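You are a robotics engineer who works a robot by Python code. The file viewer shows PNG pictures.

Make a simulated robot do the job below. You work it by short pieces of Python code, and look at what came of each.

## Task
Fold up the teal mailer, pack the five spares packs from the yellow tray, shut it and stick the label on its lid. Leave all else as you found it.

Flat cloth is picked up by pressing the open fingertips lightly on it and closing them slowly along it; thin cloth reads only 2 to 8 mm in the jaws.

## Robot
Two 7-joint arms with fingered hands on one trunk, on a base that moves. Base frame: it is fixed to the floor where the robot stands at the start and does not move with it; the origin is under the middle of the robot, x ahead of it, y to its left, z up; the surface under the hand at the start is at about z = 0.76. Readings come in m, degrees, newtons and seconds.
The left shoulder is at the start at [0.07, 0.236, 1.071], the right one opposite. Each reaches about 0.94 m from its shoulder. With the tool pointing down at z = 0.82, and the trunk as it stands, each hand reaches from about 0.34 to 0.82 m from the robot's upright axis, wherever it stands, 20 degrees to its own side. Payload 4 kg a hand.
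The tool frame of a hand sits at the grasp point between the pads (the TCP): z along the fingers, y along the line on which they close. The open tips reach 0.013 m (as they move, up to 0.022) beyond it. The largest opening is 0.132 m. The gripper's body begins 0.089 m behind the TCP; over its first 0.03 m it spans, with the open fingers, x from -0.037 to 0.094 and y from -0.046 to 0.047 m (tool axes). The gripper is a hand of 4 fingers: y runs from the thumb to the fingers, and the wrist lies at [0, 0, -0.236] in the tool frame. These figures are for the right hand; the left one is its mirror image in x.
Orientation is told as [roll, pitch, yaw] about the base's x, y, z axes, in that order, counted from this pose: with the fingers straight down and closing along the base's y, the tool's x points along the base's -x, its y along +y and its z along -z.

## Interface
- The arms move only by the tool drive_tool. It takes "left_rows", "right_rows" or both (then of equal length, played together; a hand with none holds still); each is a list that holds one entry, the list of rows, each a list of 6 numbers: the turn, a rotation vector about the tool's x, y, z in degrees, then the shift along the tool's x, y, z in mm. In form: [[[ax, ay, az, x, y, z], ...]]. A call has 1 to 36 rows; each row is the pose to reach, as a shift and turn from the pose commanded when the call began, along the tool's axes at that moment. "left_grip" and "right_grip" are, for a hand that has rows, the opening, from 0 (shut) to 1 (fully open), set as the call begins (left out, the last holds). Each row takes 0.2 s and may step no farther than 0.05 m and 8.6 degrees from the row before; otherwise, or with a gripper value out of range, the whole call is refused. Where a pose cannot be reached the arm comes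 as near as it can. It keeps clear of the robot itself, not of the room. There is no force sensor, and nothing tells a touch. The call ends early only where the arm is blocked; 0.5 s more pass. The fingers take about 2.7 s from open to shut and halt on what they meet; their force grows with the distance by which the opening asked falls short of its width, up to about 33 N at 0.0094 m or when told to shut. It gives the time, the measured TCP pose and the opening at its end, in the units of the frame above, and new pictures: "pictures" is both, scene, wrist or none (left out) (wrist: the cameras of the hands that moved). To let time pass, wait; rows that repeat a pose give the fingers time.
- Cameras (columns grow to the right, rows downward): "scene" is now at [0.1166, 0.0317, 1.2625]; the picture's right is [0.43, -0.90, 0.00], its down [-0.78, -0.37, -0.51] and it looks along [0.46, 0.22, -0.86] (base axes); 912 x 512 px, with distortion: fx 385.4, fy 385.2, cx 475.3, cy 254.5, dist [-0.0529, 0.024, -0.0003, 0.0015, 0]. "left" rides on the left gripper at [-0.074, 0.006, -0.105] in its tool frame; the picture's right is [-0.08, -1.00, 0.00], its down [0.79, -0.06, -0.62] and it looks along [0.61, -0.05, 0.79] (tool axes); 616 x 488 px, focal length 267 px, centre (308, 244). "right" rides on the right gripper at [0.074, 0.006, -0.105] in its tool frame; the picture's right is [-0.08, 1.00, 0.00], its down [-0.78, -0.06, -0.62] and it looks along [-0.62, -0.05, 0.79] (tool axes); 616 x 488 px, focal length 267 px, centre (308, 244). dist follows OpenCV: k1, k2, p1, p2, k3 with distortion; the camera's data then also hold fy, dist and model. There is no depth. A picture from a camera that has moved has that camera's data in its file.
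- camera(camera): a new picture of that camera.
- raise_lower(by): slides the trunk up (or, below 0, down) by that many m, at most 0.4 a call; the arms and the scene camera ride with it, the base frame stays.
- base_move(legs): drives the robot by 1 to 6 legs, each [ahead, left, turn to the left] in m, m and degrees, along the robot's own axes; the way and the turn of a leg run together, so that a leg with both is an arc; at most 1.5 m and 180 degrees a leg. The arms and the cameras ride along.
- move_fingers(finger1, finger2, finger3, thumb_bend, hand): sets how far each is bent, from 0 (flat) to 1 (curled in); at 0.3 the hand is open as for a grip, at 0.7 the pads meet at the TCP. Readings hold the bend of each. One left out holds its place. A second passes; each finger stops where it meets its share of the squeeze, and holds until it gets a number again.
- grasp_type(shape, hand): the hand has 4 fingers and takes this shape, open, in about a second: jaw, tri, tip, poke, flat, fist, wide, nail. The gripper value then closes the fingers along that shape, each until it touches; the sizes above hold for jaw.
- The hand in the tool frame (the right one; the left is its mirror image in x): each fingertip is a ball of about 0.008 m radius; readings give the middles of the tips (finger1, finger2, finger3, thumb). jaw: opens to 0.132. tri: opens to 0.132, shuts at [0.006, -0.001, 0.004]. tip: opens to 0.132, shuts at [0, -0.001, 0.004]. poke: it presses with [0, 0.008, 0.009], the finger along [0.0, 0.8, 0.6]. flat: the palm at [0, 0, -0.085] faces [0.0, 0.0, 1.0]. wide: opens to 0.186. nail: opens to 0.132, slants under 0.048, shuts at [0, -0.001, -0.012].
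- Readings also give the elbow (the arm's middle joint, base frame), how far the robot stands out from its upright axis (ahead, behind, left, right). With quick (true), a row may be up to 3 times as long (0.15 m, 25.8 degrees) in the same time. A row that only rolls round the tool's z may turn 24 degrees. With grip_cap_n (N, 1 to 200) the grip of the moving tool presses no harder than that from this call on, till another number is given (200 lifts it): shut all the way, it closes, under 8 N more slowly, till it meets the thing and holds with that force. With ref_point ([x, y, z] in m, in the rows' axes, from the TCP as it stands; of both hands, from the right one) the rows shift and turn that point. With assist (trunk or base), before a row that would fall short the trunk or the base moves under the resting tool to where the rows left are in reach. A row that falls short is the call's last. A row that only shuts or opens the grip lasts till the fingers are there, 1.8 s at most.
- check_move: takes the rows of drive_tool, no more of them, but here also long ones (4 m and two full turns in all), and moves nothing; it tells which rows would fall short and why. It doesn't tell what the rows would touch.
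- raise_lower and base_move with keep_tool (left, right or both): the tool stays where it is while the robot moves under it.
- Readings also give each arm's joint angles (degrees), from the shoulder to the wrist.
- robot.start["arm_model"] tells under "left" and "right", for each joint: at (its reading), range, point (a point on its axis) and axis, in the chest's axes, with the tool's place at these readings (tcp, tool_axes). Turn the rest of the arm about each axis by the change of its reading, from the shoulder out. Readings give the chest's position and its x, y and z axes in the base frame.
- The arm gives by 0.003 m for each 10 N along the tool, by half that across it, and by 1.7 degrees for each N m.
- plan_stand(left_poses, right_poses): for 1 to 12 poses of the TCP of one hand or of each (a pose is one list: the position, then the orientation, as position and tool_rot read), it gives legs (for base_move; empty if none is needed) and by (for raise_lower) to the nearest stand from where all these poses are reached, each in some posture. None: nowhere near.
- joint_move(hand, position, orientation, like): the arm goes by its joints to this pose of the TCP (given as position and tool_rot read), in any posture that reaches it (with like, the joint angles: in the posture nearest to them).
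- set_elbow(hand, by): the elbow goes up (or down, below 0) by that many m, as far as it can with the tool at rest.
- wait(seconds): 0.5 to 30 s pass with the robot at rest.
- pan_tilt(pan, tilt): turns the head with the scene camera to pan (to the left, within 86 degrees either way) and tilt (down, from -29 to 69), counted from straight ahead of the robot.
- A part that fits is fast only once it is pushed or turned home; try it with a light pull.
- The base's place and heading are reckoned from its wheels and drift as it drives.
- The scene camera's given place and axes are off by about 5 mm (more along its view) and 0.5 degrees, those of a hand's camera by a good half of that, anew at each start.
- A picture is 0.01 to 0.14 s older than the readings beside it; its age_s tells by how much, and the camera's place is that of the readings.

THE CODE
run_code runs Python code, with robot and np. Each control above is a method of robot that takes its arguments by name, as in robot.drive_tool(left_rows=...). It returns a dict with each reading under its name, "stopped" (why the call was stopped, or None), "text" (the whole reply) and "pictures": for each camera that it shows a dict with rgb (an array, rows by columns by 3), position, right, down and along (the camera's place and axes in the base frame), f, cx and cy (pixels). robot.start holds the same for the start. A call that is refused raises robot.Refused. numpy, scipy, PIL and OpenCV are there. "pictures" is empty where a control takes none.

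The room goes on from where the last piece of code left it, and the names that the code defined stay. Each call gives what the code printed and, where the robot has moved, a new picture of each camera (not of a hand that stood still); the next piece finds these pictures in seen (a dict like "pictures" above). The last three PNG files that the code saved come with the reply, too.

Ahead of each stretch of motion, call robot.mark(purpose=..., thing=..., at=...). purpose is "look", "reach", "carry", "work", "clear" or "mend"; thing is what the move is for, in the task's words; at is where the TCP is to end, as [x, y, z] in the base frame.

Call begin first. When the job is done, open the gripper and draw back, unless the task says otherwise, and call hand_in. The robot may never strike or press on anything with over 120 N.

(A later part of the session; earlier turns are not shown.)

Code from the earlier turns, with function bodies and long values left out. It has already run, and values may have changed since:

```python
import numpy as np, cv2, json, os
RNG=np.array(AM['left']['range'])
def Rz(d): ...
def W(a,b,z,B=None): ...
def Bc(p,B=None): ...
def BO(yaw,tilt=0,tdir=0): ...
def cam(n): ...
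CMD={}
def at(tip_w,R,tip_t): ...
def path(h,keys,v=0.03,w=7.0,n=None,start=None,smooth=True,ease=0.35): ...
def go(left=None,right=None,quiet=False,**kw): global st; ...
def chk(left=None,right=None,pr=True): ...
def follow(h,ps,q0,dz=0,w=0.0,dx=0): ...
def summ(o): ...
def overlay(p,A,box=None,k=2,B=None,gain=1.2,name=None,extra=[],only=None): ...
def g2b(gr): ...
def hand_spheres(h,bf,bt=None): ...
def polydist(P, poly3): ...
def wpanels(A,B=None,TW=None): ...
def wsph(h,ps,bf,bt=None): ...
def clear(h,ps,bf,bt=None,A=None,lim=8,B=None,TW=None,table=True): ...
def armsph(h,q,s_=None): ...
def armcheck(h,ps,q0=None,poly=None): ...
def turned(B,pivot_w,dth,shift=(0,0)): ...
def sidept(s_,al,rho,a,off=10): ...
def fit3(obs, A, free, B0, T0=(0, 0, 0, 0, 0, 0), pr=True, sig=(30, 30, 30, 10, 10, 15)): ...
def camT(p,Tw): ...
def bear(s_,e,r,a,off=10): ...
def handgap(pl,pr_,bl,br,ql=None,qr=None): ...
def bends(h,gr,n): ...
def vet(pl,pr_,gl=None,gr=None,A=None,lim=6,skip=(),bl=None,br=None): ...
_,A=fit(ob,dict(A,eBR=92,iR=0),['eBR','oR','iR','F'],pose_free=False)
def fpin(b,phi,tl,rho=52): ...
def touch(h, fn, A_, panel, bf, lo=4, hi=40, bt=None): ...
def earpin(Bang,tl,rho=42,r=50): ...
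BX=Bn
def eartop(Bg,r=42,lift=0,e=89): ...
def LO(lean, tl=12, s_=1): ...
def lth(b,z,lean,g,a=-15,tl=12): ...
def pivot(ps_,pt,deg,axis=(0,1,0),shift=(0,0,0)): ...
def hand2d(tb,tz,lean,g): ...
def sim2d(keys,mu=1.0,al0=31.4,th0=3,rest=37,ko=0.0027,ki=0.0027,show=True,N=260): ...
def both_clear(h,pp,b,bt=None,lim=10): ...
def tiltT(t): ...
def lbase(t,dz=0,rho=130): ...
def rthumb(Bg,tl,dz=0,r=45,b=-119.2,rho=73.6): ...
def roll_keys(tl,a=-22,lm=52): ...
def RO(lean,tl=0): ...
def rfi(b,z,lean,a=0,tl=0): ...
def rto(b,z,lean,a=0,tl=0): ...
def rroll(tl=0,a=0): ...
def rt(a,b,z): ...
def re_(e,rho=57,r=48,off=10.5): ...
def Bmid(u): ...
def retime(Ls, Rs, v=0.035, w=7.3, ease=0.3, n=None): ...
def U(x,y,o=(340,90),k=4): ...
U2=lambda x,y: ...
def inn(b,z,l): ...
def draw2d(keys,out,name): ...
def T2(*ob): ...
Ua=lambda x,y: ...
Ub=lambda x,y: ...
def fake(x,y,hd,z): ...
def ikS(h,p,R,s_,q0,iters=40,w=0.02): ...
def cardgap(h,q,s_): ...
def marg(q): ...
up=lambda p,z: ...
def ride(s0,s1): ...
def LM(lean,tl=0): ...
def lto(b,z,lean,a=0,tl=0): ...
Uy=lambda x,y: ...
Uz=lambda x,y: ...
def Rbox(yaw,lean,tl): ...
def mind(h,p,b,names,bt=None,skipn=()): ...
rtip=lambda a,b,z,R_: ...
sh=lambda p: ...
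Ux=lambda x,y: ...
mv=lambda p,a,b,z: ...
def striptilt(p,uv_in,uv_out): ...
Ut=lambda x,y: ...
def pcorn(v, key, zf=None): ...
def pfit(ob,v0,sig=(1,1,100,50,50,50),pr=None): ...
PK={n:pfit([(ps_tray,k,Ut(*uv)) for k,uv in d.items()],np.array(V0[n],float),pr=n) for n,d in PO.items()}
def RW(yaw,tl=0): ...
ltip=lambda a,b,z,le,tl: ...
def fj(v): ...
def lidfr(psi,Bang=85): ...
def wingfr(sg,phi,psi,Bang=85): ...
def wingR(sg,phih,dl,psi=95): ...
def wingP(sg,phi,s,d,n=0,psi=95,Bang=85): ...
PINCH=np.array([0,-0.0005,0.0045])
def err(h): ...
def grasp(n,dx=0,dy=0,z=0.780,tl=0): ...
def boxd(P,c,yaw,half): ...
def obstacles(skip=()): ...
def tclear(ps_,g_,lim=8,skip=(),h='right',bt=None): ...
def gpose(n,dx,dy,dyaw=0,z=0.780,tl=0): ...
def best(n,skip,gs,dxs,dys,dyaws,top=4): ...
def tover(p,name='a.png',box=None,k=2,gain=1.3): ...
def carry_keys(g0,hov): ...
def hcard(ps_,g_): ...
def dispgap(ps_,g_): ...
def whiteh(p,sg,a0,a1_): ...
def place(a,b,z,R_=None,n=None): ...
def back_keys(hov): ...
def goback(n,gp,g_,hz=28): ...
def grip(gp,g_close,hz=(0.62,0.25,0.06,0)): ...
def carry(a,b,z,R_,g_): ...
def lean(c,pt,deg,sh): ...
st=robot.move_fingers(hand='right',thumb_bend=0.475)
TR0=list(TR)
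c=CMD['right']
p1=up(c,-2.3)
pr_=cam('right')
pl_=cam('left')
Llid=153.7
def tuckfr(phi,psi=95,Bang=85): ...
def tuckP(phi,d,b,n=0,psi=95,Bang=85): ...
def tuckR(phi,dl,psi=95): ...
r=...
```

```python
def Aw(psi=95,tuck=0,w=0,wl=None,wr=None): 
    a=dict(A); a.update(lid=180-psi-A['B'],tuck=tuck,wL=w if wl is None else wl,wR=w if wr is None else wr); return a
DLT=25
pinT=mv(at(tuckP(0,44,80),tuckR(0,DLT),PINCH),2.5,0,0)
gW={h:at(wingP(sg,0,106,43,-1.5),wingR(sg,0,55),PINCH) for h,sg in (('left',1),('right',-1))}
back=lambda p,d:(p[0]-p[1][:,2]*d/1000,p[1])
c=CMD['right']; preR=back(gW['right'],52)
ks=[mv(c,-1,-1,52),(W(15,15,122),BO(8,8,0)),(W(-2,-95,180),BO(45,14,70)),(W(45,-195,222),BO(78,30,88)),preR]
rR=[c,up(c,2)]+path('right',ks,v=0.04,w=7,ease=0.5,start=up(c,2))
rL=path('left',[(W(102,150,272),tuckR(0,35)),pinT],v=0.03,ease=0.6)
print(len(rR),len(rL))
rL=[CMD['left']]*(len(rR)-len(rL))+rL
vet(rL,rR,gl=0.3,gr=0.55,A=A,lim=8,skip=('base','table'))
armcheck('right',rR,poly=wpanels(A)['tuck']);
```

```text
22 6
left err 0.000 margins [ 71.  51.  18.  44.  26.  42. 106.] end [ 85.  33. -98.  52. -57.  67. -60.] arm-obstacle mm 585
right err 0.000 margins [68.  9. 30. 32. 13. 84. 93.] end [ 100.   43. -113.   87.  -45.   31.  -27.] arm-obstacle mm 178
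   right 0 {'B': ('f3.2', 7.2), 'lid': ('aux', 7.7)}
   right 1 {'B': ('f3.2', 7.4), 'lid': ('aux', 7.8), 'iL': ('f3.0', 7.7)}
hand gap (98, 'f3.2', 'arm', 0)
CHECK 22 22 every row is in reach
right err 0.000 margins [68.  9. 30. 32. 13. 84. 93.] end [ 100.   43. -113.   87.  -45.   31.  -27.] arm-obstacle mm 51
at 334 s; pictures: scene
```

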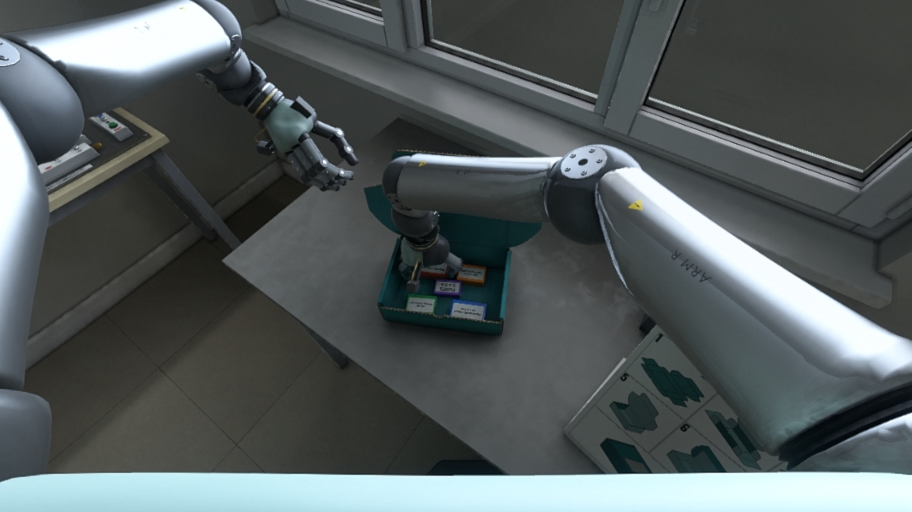

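```python
def sim(h,ps,q0,As,bf,bt=None,lim=5,skip=('base',)):
    o=follow(h,ps,q0); cg=min(cardgap(h,q,st) for q,_,_ in o); print(h,summ(o),'card',round(cg))
    for i,(p,a) in enumerate(zip(ps,As)):
        c={k:v for k,v in clear(h,p,bf,bt,A=a,lim=lim).items() if k not in skip}
        if c: print('   ',i,c)
    return o[-1][0]
qL=follow('left',rL,st['left_joint angles'])[-1][0]; qR=follow('right',rR,st['right_joint angles'])[-1][0]
fs=np.arange(0,108,15); rT=[at(tuckP(f,44,80),tuckR(f,DLT),PINCH) for f in fs]
q=sim('left',rT,qL,[Aw(tuck=f) for f in fs],0.69,skip=('tuck',))
THB=np.array([0,-0.0095,0.0042])
ph=lambda f:np.interp(f,[0,10,25,80],[0,14,26,55])
Q={'left':qL,'right':qR}
for h,sg in (('left',1),('right',-1)):
    fs=np.arange(0,81,10); ps_=[at(wingP(sg,f,106,43,-1.5),wingR(sg,ph(f),55),PINCH) for f in fs]
    q=sim(h,ps_,Q[h],[Aw(tuck=62,w=f) for f in fs],0.69,skip=('wL','wR'))
    K=[(80,95,55,40),(90,91,42,38),(98,85,25,35),(102,76,8,32),(102,62,-6,30),(102,48,-10,30),(102,34,-10,30)]
    ps_=[at(wingP(sg,f,106,d,-11.5,psi),wingR(sg,y,55),THB) for f,psi,y,d in K]
    Q[h]=sim(h,ps_,q,[Aw(psi,62,f) for f,psi,y,d in K],0.3,0.7,lim=6)
    print([np.round(Bc(p[0])).tolist() for p in ps_])
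```

```text
left err 0.000 margins [85. 57. 49. 51. 27. 49. 44.] end [  44.   54.  -78.   83.   10.   50. -128.] card 564
left err 0.000 margins [ 77.  52.  30.  38.  24.  63. 109.] end [ 81.  54. -91. 106. -52.  -9.   6.] card 510
left err 0.000 margins [ 83.  66.  41.  38.  22.  81. 107.] end [  83.   44. -106.   81.  -59.   33.  -65.] card 512
    0 {'wL': ('th.2', -0.1)}
    1 {'wL': ('th.2', -0.2)}
    2 {'wL': ('th.2', -0.1)}
    3 {'wL': ('th.2', 0.1)}
    4 {'lid': ('th.1', 2.8), 'wL': ('th.1', 0.2)}
    5 {'lid': ('th.1', 1.8), 'wL': ('th.1', -1.1)}
    6 {'lid': ('th.1', 2.4), 'tuck': ('f3.2', 2.5), 'wL': ('th.1', -0.7)}
[[50.0, 121.0, 186.0], [40.0, 116.0, 184.0], [30.0, 114.0, 179.0], [17.0, 115.0, 172.0], [-2.0, 117.0, 156.0], [-18.0, 118.0, 134.0], [-29.0, 118.0, 110.0]]
right err 0.000 margins [ 75.  61.  34.  29.  32.  87. 129.] end [  92.   38. -106.  115.  -52.  -25.   43.] card 151
right err 0.000 margins [ 78.  61.  32.  29.  32.  90. 129.] end [  86.   41. -115.  101.  -36.   15.  -30.] card 123
    0 {'wR': ('th.2', -0.1)}
    1 {'wR': ('th.2', -0.2)}
    2 {'wR': ('th.2', -0.1)}
    3 {'wR': ('th.2', 0.1)}
    4 {'lid': ('th.1', 2.8), 'wR': ('th.1', 0.2)}
    5 {'lid': ('th.1', 1.8), 'wR': ('th.1', -1.1)}
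    6 {'lid': ('th.1', 2.4), 'tuck': ('f3.2', 2.5), 'wR': ('th.1', -0.7)}
[[50.0, -121.0, 186.0], [40.0, -116.0, 184.0], [30.0, -114.0, 179.0], [17.0, -115.0, 172.0], [-2.0, -117.0, 156.0], [-18.0, -118.0, 134.0], [-29.0, -118.0, 110.0]]
at 334 s; pictures: none, as the robot has not moved
```

```python
robot.mark(purpose='reach',thing='teal mailer: tuck flap and wings',at=pinT[0].tolist())
go(rL,rR,right_grip=0.55)
ps=cam('scene'); pl_=cam('left'); pr_=cam('right')
overlay(pl_,A,None,2,name='l.png',only=('lid','tuck','wL','wR','B','oL','F')); overlay(pr_,A,None,2,name='r.png',only=('lid','tuck','wL','wR','B','oR','F'))
overlay(ps,A,(340,110,580,350),5,gain=1.6,name='a.png');
```

```text
t 340.6 stopped None trunk 1.2919
left tcp(box) [105.5  80.7 272.6] err mm [ 1.1 -3.4  1. ] deg [0.1 0.1 0.3] w 0.0402 bend [0.58, 0.58, 0.58, 0.58]
   tips [[75.7, 85.9, 252.6], [78.0, 75.6, 272.6], [79.5, 66.1, 293.7], [135.2, 77.2, 267.4]] q [85.2, 33.7, -98.1, 52.9, -55.8, 66.0, -58.9]
right tcp(box) [ 100.2 -182.8  223.4] err mm [ 1.   1.6 -0.9] deg [-0.2  0.4 -0.3] w 0.0744 bend [0.48, 0.48, 0.48, 0.48]
   tips [[53.6, -198.6, 210.0], [54.7, -178.7, 223.6], [55.7, -160.5, 235.6], [145.8, -180.6, 216.0]] q [98.7, 42.7, -111.9, 86.9, -46.3, 30.8, -27.1]
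at 341 s; pictures: scene, right, left, l.png, r.png, a.png
```

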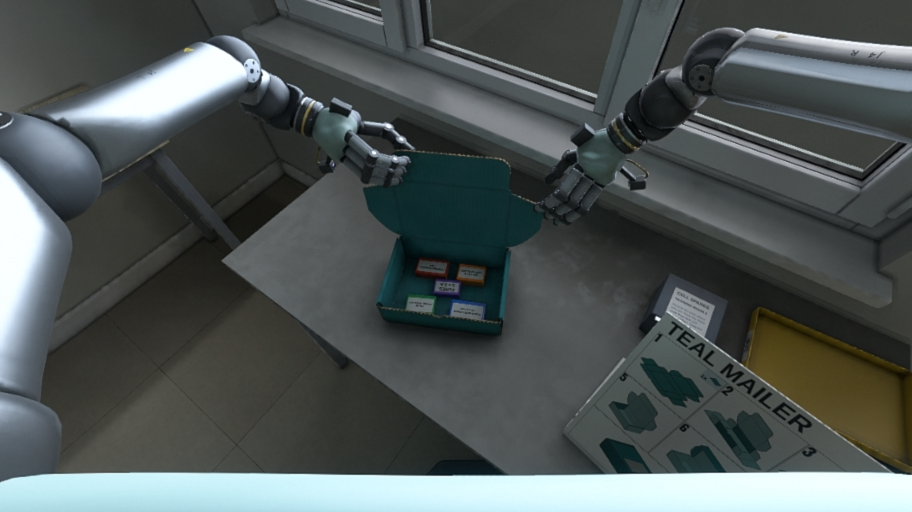

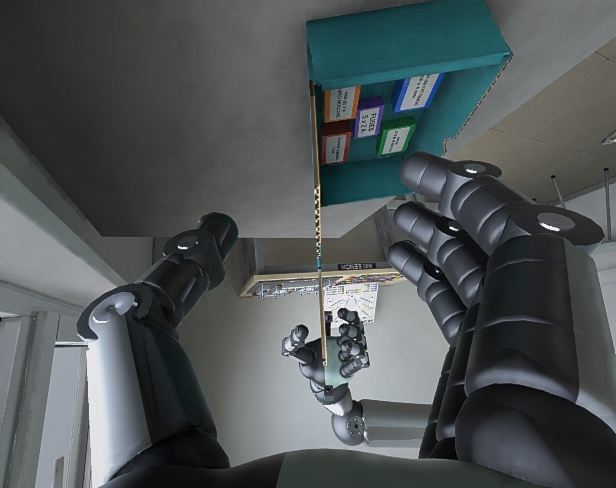

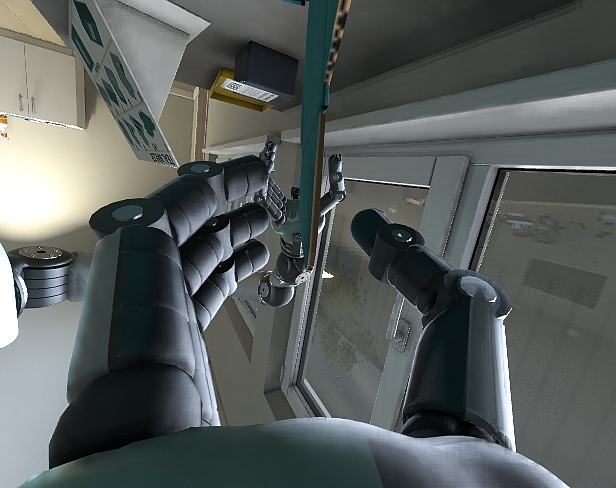

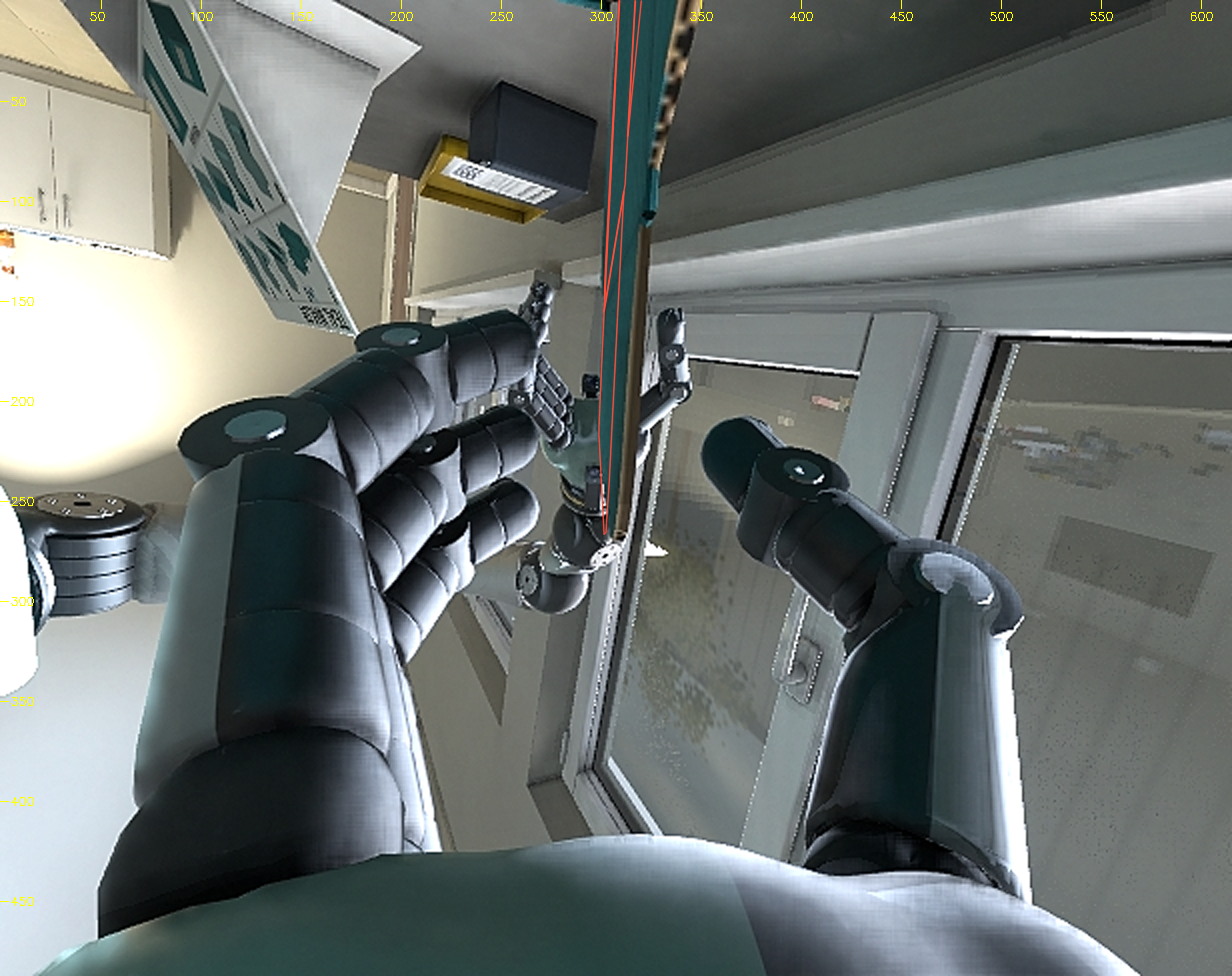

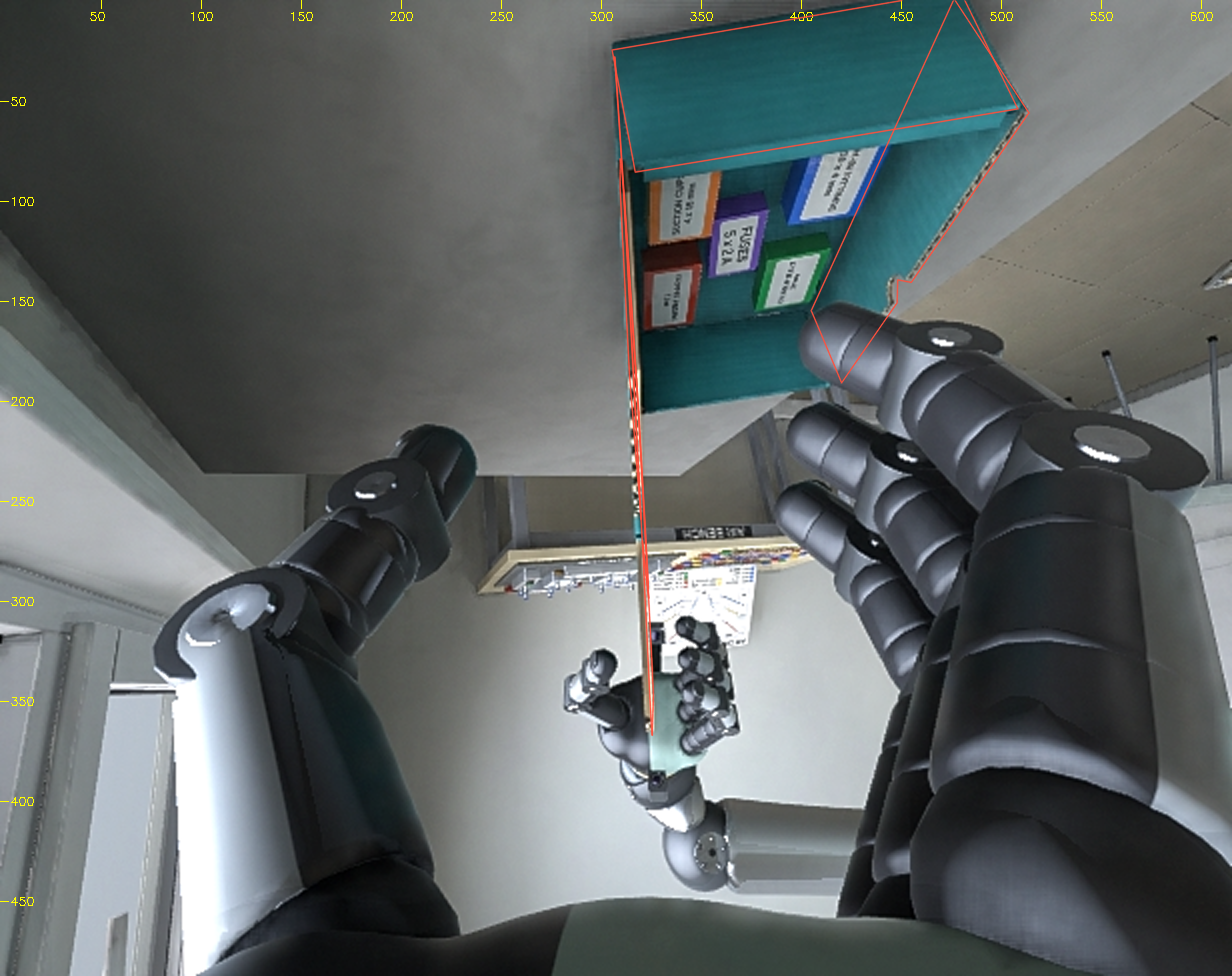

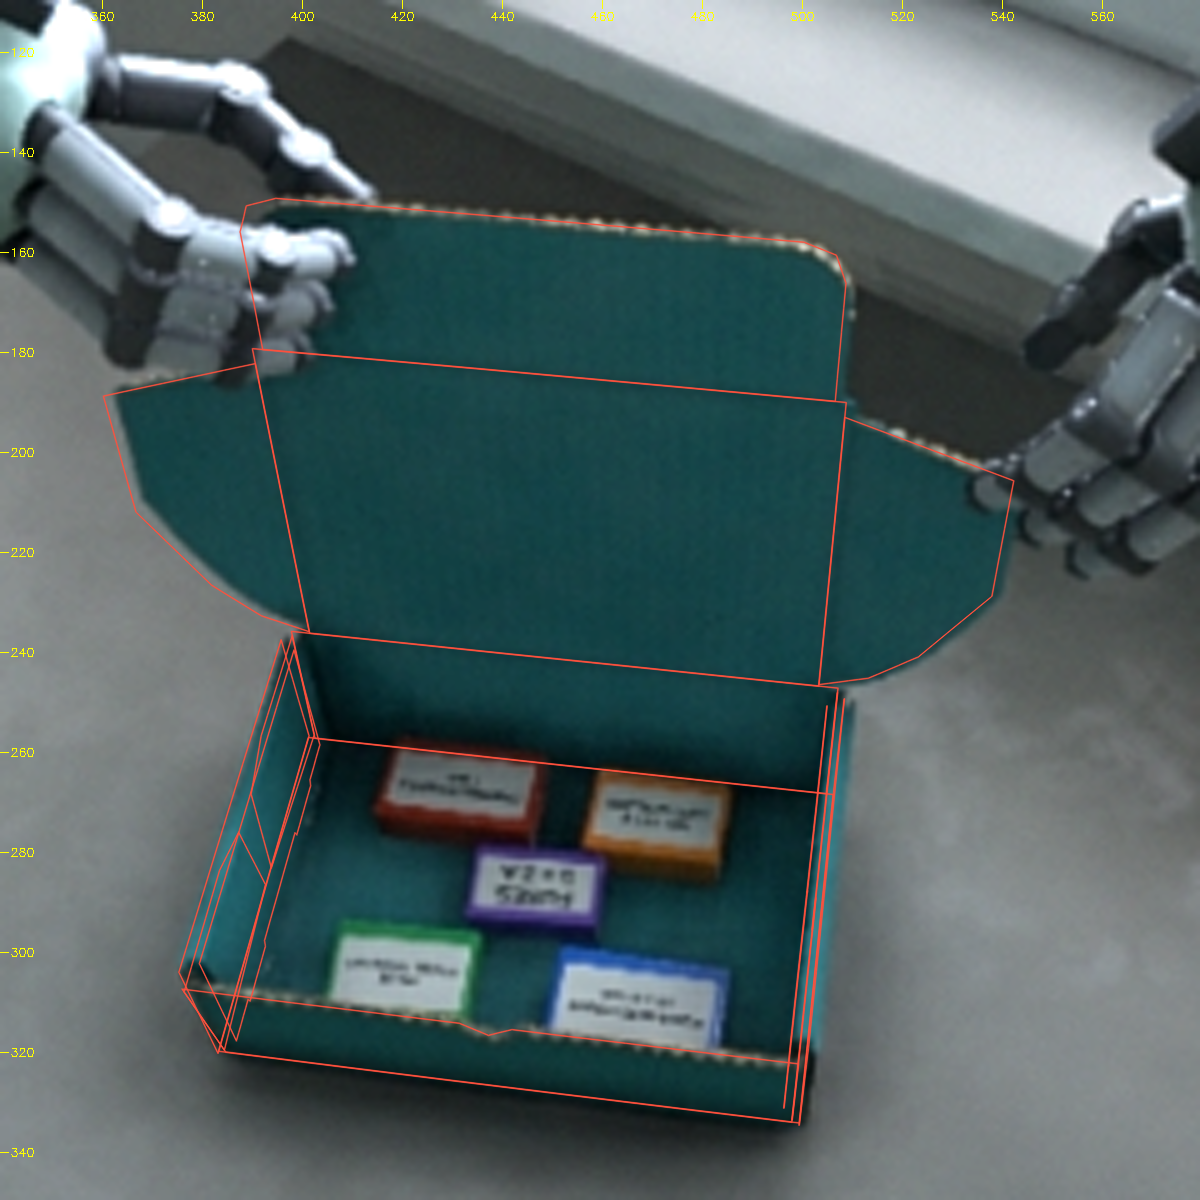

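```python
c=CMD['left']; eL=err('left'); axT=W(100,0,226.5)-eL; pin0=c
n=15; u=np.arange(1,n+1)/n; u=0.75*u+0.25*(3*u*u-2*u**3)
rT=[c]+[pivot(c,axT,-106*f) for f in u]
chk(rT,None)
robot.mark(purpose='work',thing='teal mailer: tuck flap',at=rT[-1][0].tolist())
go(rT,None,left_grip=0,grip_cap_n=20)
ps=cam('scene'); pr_=cam('right')
overlay(pr_,Aw(tuck=105),None,2,name='r.png',only=('lid','tuck','wL','wR','B','oR','F'))
overlay(ps,Aw(tuck=105),(340,110,580,350),5,gain=1.6,name='a.png');
```

```text
CHECK 16 0 every row is in reach
t 345.8 stopped None trunk 1.2917
left tcp(box) [ 54.4  83.8 219.3] err mm [ 1.3 -0.3  1.2] deg [0.1 0.2 0.1] w 0.0 bend [0.7, 0.71, 0.71, 0.7]
   tips [[78.2, 89.6, 215.4], [57.2, 79.7, 213.2], [36.9, 70.4, 210.8], [54.1, 81.3, 228.8]] q [46.0, 54.1, -80.7, 83.0, 13.1, 49.6, -126.9]
at 346 s; pictures: scene, left, r.png, a.png
```

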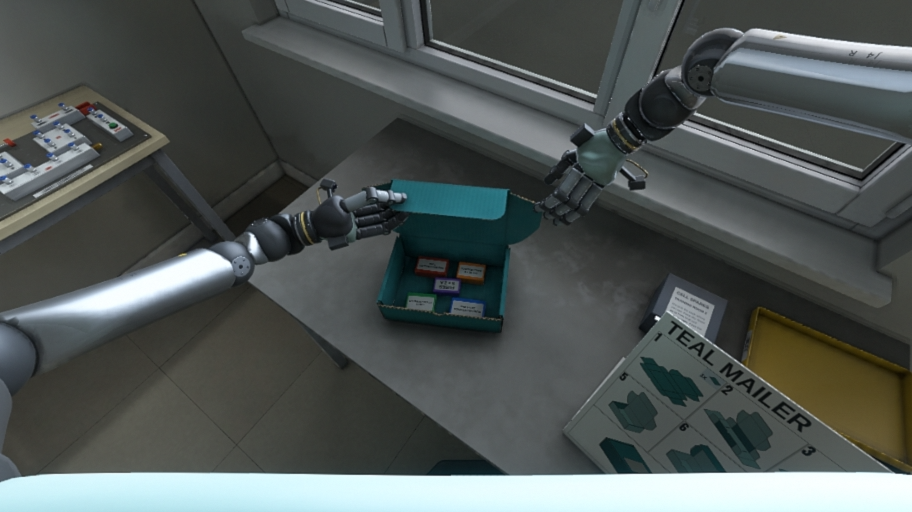

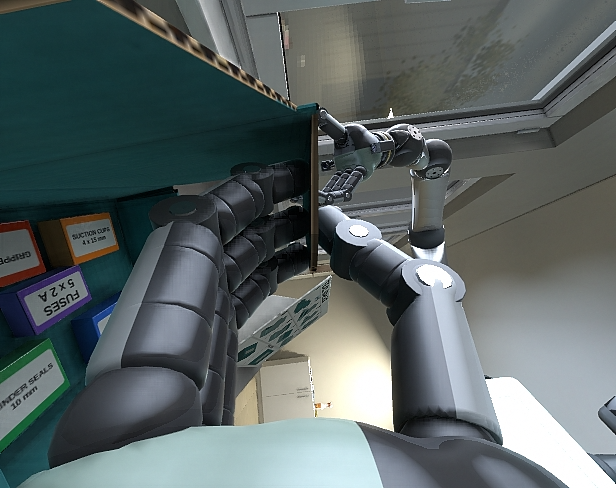

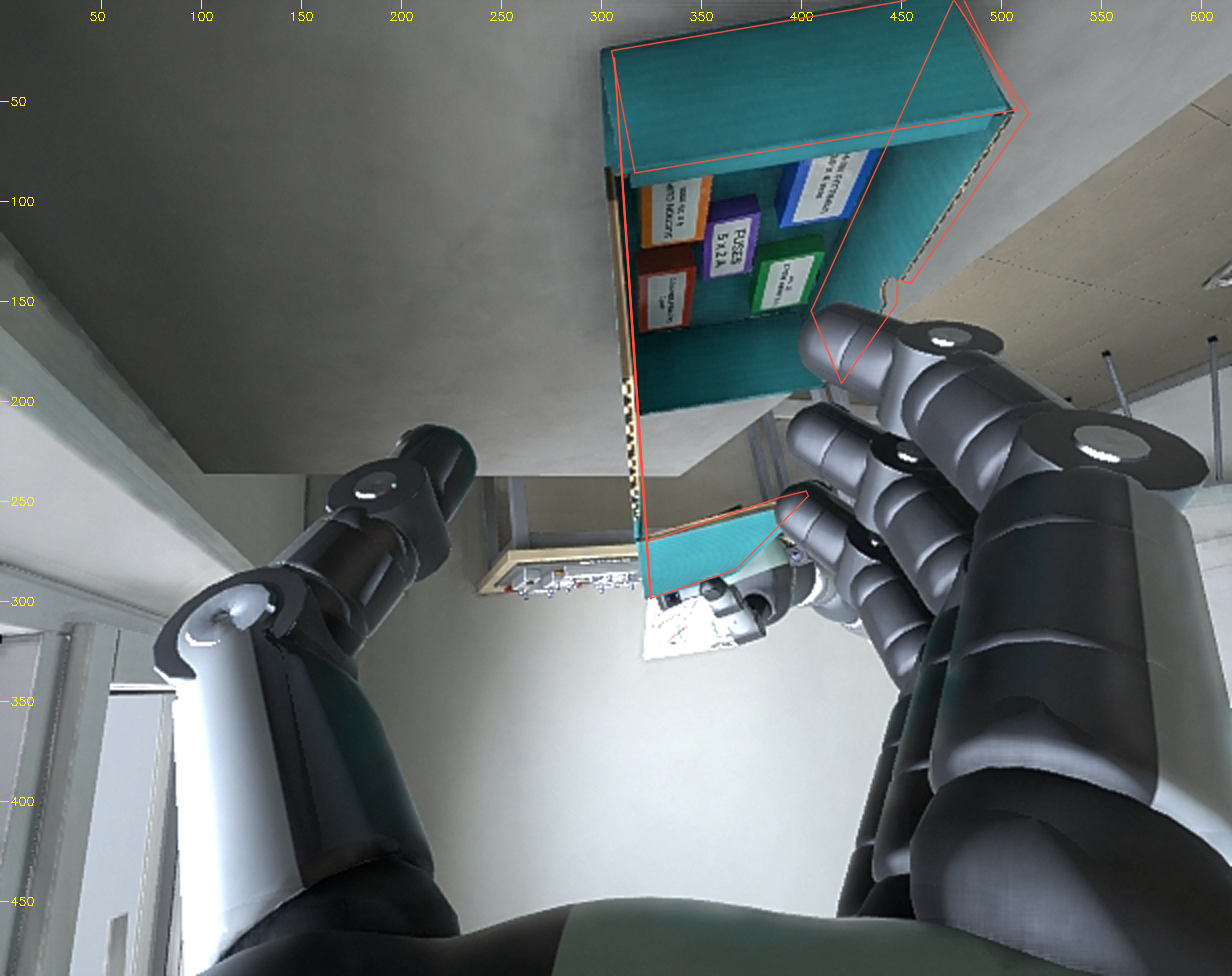

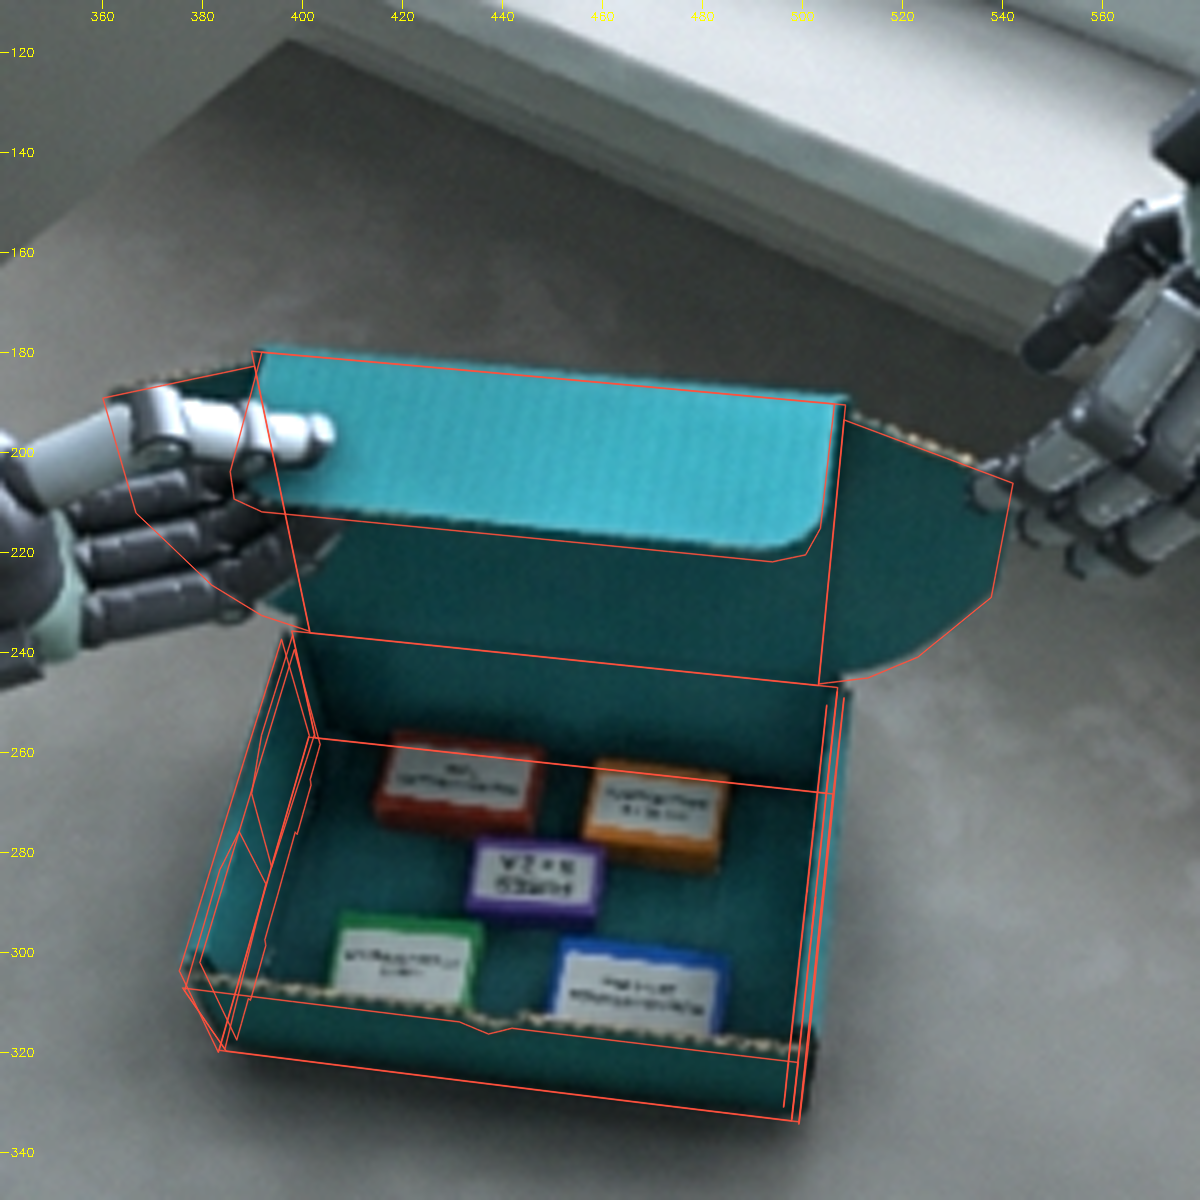

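```python
BX['c']=BX['c']+(Rz(BX['th'])@np.array([0.004,0,0]))[:2]
gW={h:at(wingP(sg,0,106,43,-1.5),wingR(sg,0,55),PINCH) for h,sg in (('left',1),('right',-1))}
gL=mv(gW['left'],0,2,0); gR=mv(gW['right'],-1.5,-1,1)
c=CMD['left']
ks=[pivot(pin0,axT,-85),mv(pivot(pin0,axT,-63),0,22,0),mv(pivot(pin0,axT,-43),0,56,0),(W(88,165,252),tuckR(16,44)),back(gL,38),gL]
rL=path('left',ks,v=0.03,w=7.4,ease=0.3)
rR=path('right',[gR],n=7,ease=0.8); rR=[CMD['right']]*(len(rL)-len(rR))+rR
bs=bends('left',0.3,len(rL))
for i,p in enumerate(rL):
    print(i,np.round(Bc(p[0])),{k:v for k,v in clear('left',p,bs[i],A=Aw(tuck=58),lim=9).items() if k not in('base',)} if i>3 else '')
vet(rL,rR,gl=0.3,gr=0.3,A=Aw(tuck=58),lim=8,skip=('base','tuck'))
```

```text
0 [ 49.  84. 222.] 
1 [ 49.  84. 226.] 
2 [ 49.  84. 231.] 
3 [ 49.  84. 235.] 
4 [ 50.  87. 240.] {'tuck': ('th.2', -0.1)}
5 [ 53.  95. 245.] {'tuck': ('th.2', 5.9)}
6 [ 56. 104. 250.] {}
7 [ 59. 114. 255.] {}
8 [ 63. 128. 260.] {}
9 [ 67. 139. 263.] {}
10 [ 71. 147. 262.] {}
11 [ 76. 152. 261.] {}
12 [ 81. 157. 258.] {}
13 [ 85. 161. 255.] {}
14 [ 89. 166. 251.] {}
15 [ 93. 172. 242.] {}
16 [ 96. 177. 229.] {}
17 [ 98. 178. 213.] {}
18 [ 97. 168. 196.] {}
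19 [ 96. 157. 182.] {}
left err 0.000 margins [77. 48. 31. 38. 11. 59. 48.] end [  89.   25. -110.   43.  -71.   50.  -74.] arm-obstacle mm 566
right err 0.000 margins [ 71.  62.  35.  57.  38.  84. 144.] end [  94.   39. -112.   85.  -43.   28.  -27.] arm-obstacle mm 215
hand gap (219, 'f3.2', 'f3.2', 0)
CHECK 20 20 every row is in reach
at 346 s; pictures: scene
```

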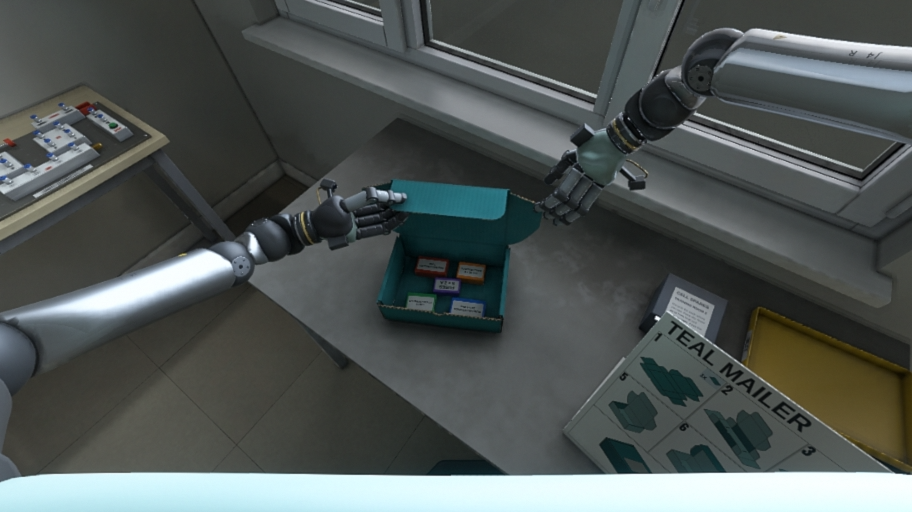

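```python
robot.mark(purpose='reach',thing='teal mailer: lid wings',at=gL[0].tolist())
go(rL,rR,left_grip=0.3,right_grip=0.3)
def looks(a,box=(340,110,580,350),only=('lid','tuck','wL','wR','B','oL','oR','F')):
    global ps,pl_,pr_
    ps=cam('scene'); pl_=cam('left'); pr_=cam('right')
    overlay(pl_,a,None,2,name='l.png',only=only); overlay(pr_,a,None,2,name='r.png',only=only)
    overlay(ps,a,box,5,gain=1.6,name='a.png',only=only)
looks(Aw(tuck=56))
```

```text
t 350.3 stopped None trunk 1.2927
left tcp(box) [ 99.3 155.5 183.9] err mm [ 3.8 -1.   2. ] deg [0.2 0.2 0. ] w 0.04 bend [0.58, 0.58, 0.58, 0.58]
   tips [[70.0, 172.0, 169.3], [71.6, 152.8, 182.0], [71.7, 133.6, 195.2], [129.2, 153.9, 178.3]] q [89.9, 25.4, -111.7, 43.3, -69.5, 50.4, -73.0]
right tcp(box) [  96.5 -154.7  184.1] err mm [2.5 0.8 1.2] deg [-0.2  0.4 -0.3] w 0.0392 bend [0.58, 0.58, 0.58, 0.58]
   tips [[68.3, -171.2, 170.4], [68.7, -151.6, 182.4], [69.6, -131.8, 195.2], [124.9, -153.3, 178.3]] q [94.8, 38.5, -113.7, 84.6, -41.2, 28.3, -25.6]
at 350 s; pictures: scene, right, left, l.png, r.png, a.png
```

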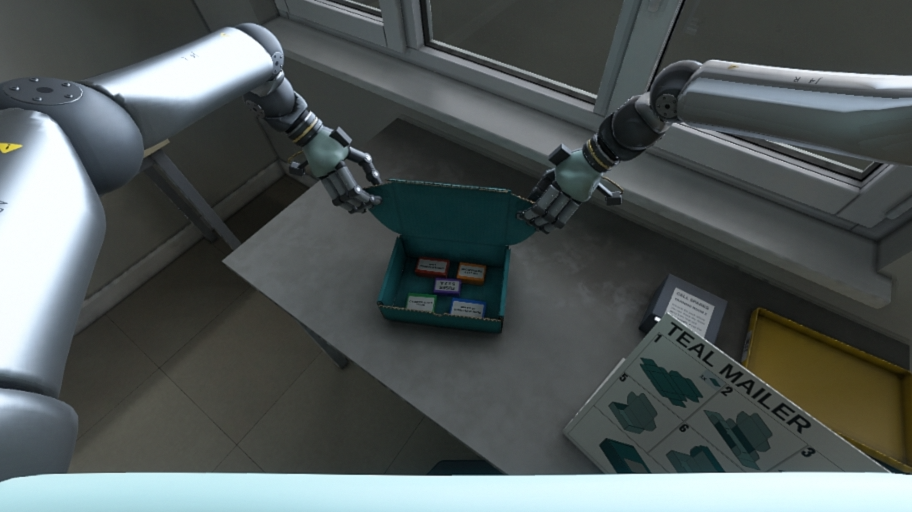

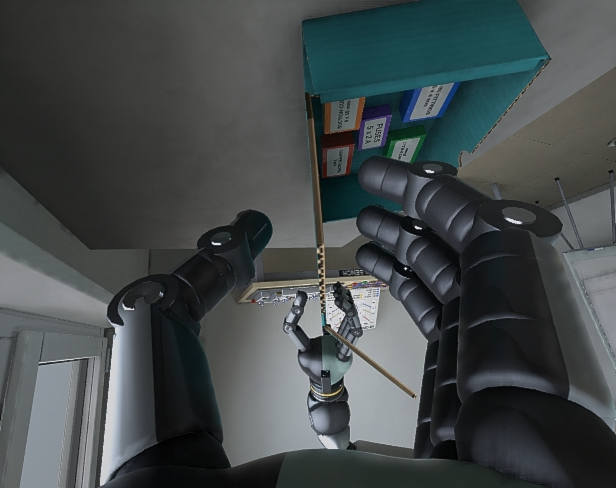

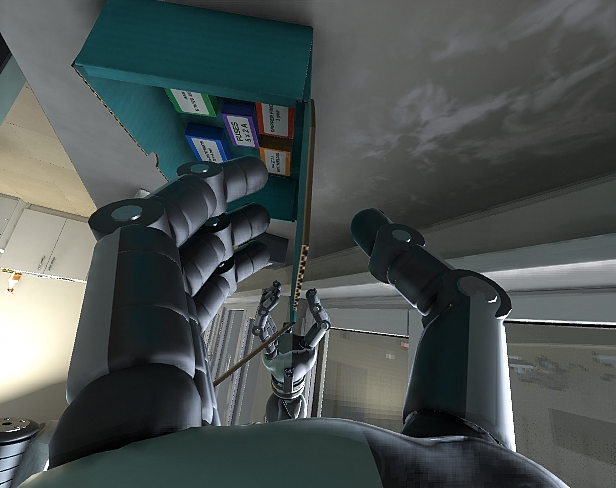

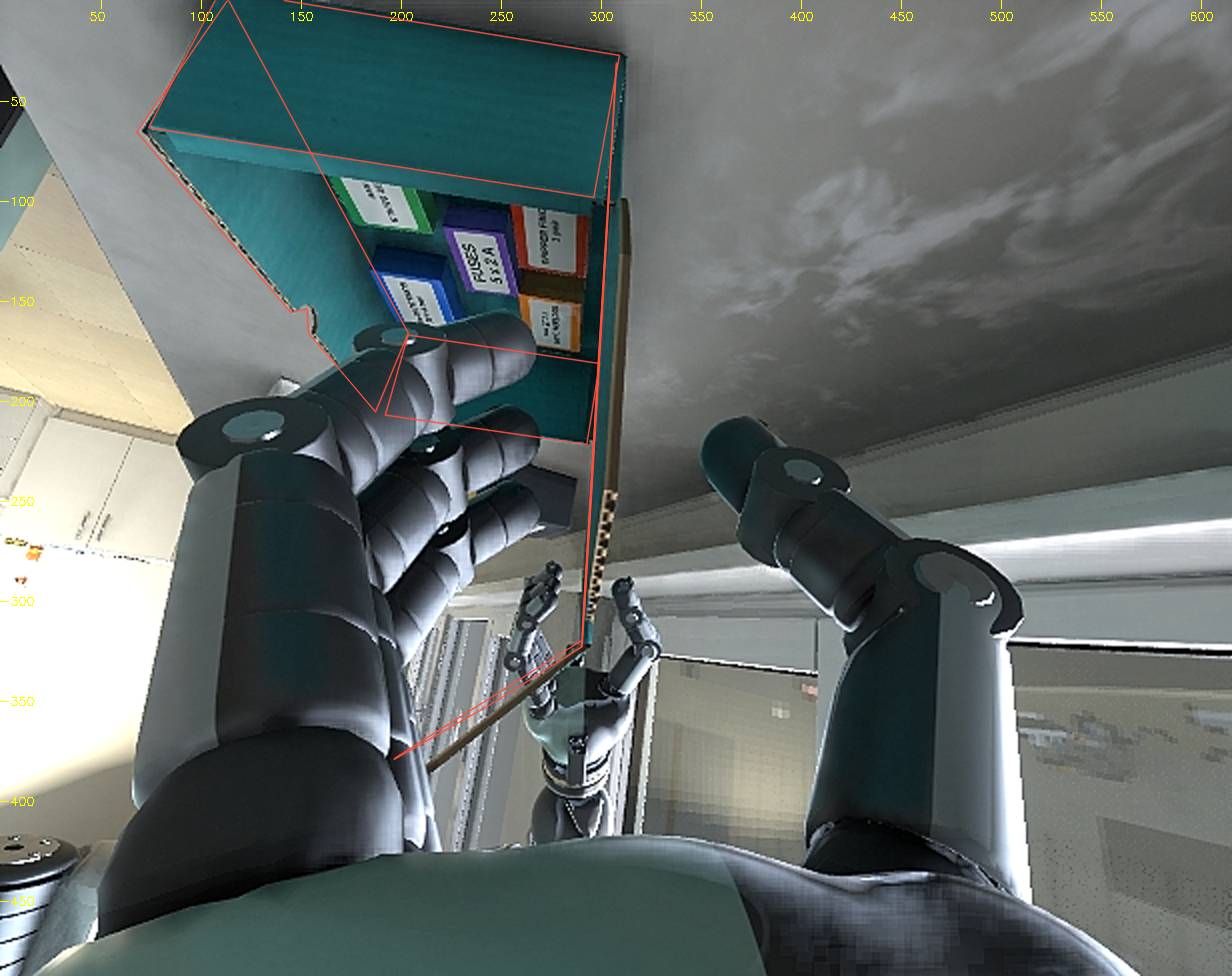

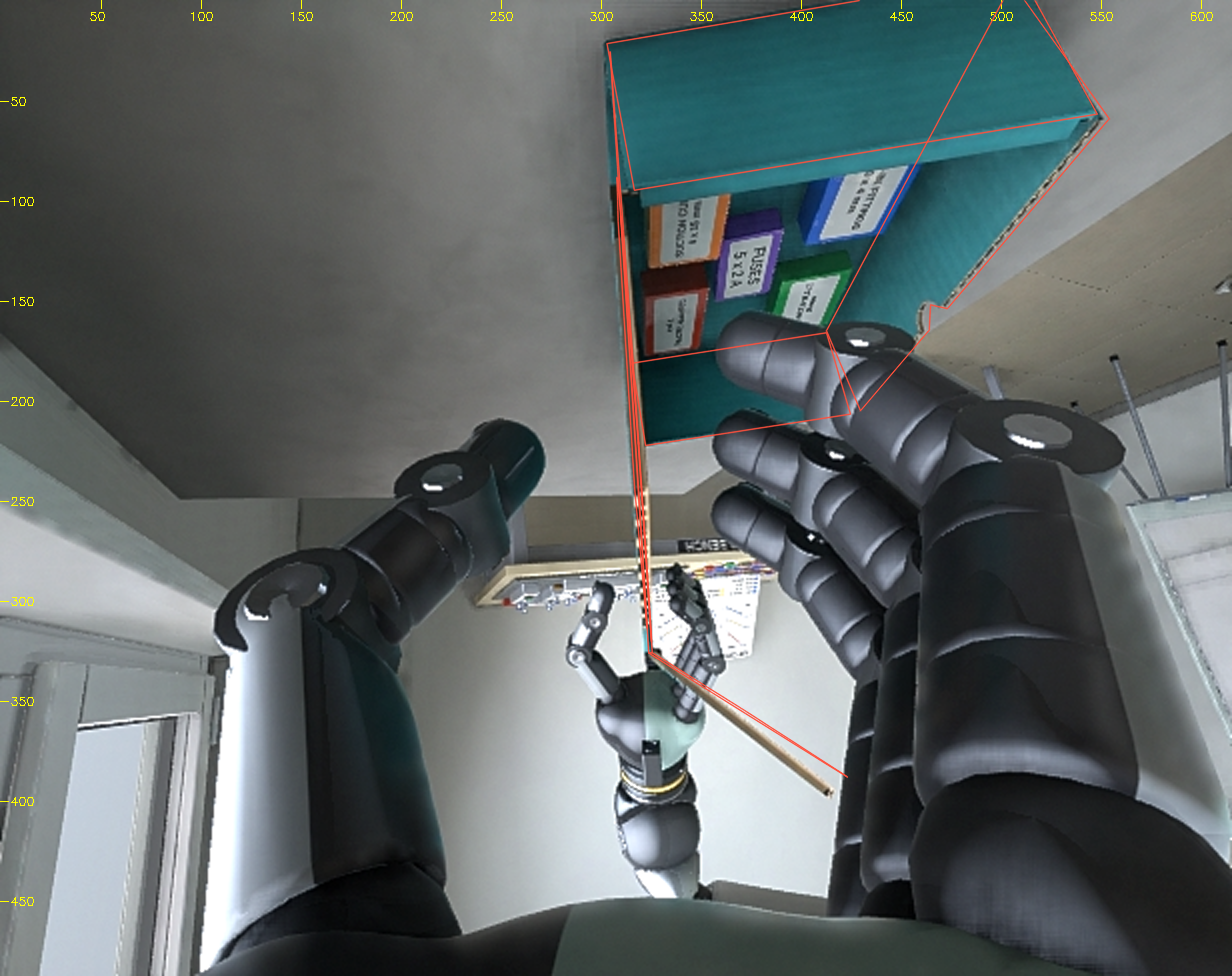

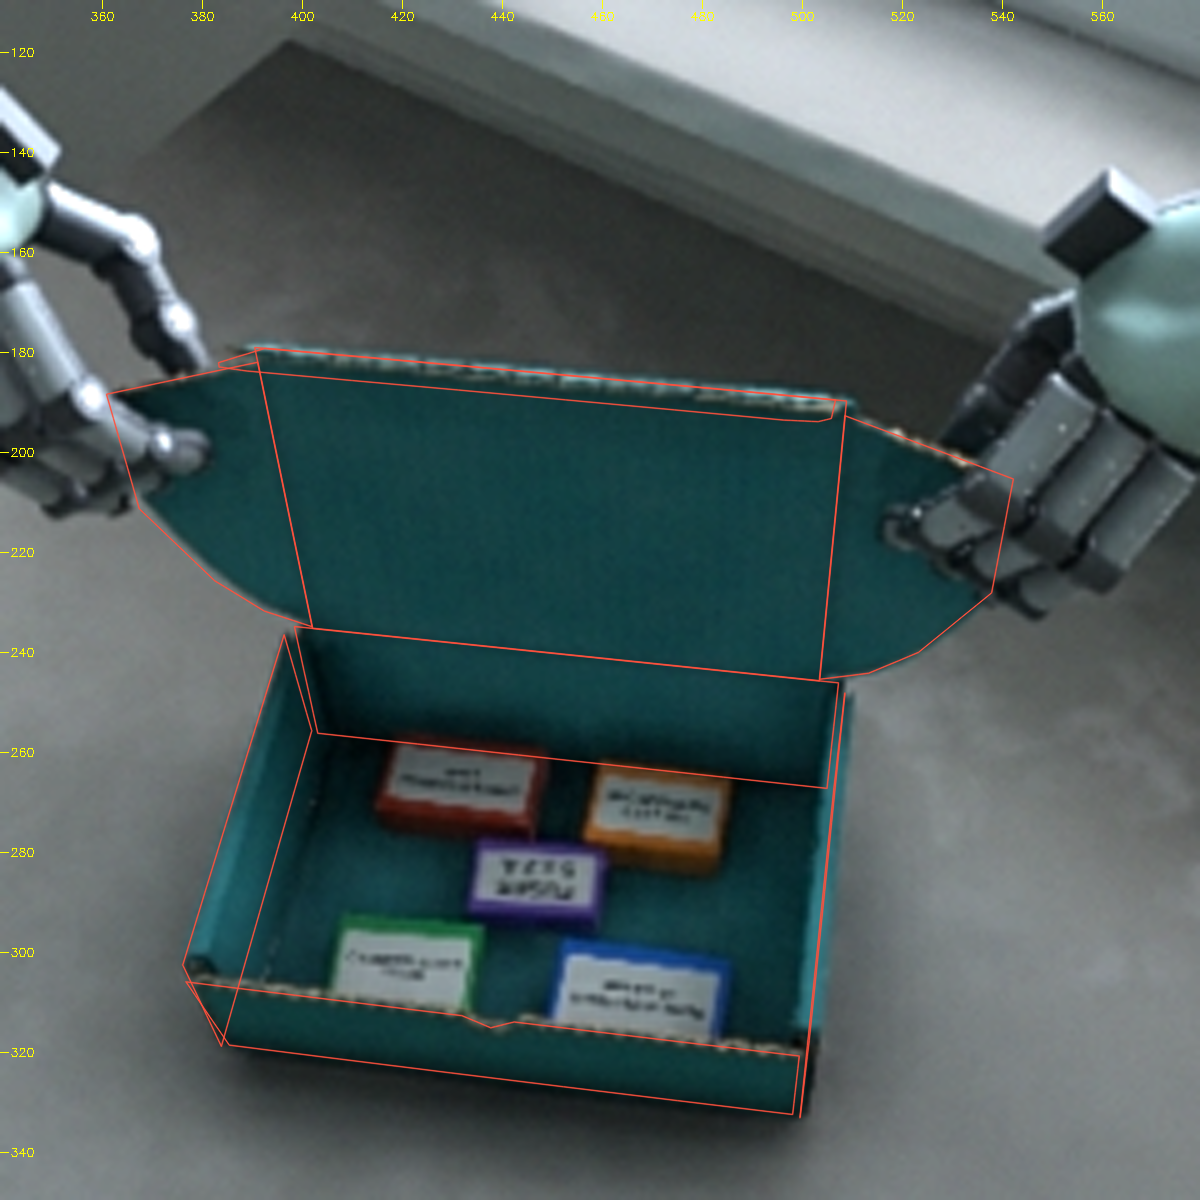

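```python
A['tuck']=51
OFF={h:Rz(BX['th']).T@(CMD[h][0]-gW[h][0])*1000+np.array([-3.0,0,0]) for h in ('left','right')}; print(OFF)
OFF['left'][1]=1.0; OFF['right'][1]=-0.8
n=11; u=np.arange(1,n+1)/n; fs=82*(0.7*u+0.3*(3*u*u-2*u**3))
ph=lambda f:np.interp(f,[0,10,25,82],[0,12,24,56]); pf=lambda f:np.interp(f,[0,45,82],[95,91,90])
R_={}
for h,sg in (('left',1),('right',-1)):
    R_[h]=[mv(gW[h],*OFF[h])]*4+[mv(at(wingP(sg,f,106,43,-1.5,pf(f)),wingR(sg,ph(f),55),PINCH),*OFF[h]) for f in fs]
vet(R_['left'],R_['right'],gl=0,gr=0,A=None)
robot.mark(purpose='work',thing='teal mailer: lid wings',at=R_['right'][-1][0].tolist())
go(R_['left'],R_['right'],left_grip=0,right_grip=0,grip_cap_n=14)
looks(Aw(90,51,82))
```

```text
{'left': array([-3.,  2.,  0.]), 'right': array([-4.5, -1. ,  1. ])}
left err 0.000 margins [ 81.  50.  37.  36.  14.  67. 100.] end [ 72.  54. -80. 108. -57. -13.   5.] arm-obstacle mm 506
right err 0.000 margins [ 75.  60.  33.  28.  31.  87. 126.] end [  92.   37. -107.  116.  -53.  -27.   46.] arm-obstacle mm 145
hand gap (151, 'f3.0', 'f3.0', 14)
CHECK 15 15 every row is in reach
t 353.7 stopped None trunk 1.2981
left tcp(box) [ 39.  121.9 184.5] err mm [1.5 3.4 1.9] deg [0.3 0.2 1. ] w 0.0038 bend [0.72, 0.72, 0.72, 0.67]
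   tips [[21.6, 127.3, 169.0], [39.1, 119.1, 181.1], [53.8, 107.6, 194.5], [48.1, 132.9, 181.0]] q [73.2, 54.5, -82.1, 107.4, -55.9, -13.1, 5.5]
right tcp(box) [  36.1 -121.5  184.5] err mm [ 0.1 -3.3  0.9] deg [-0.1  0.3 -0.5] w 0.0021 bend [0.7, 0.72, 0.73, 0.68]
   tips [[16.1, -123.9, 169.4], [35.2, -116.1, 180.8], [54.0, -109.3, 193.6], [44.1, -130.8, 180.5]] q [90.9, 37.4, -105.5, 116.0, -53.2, -27.6, 46.0]
at 354 s; pictures: scene, right, left, l.png, r.png, a.png
```

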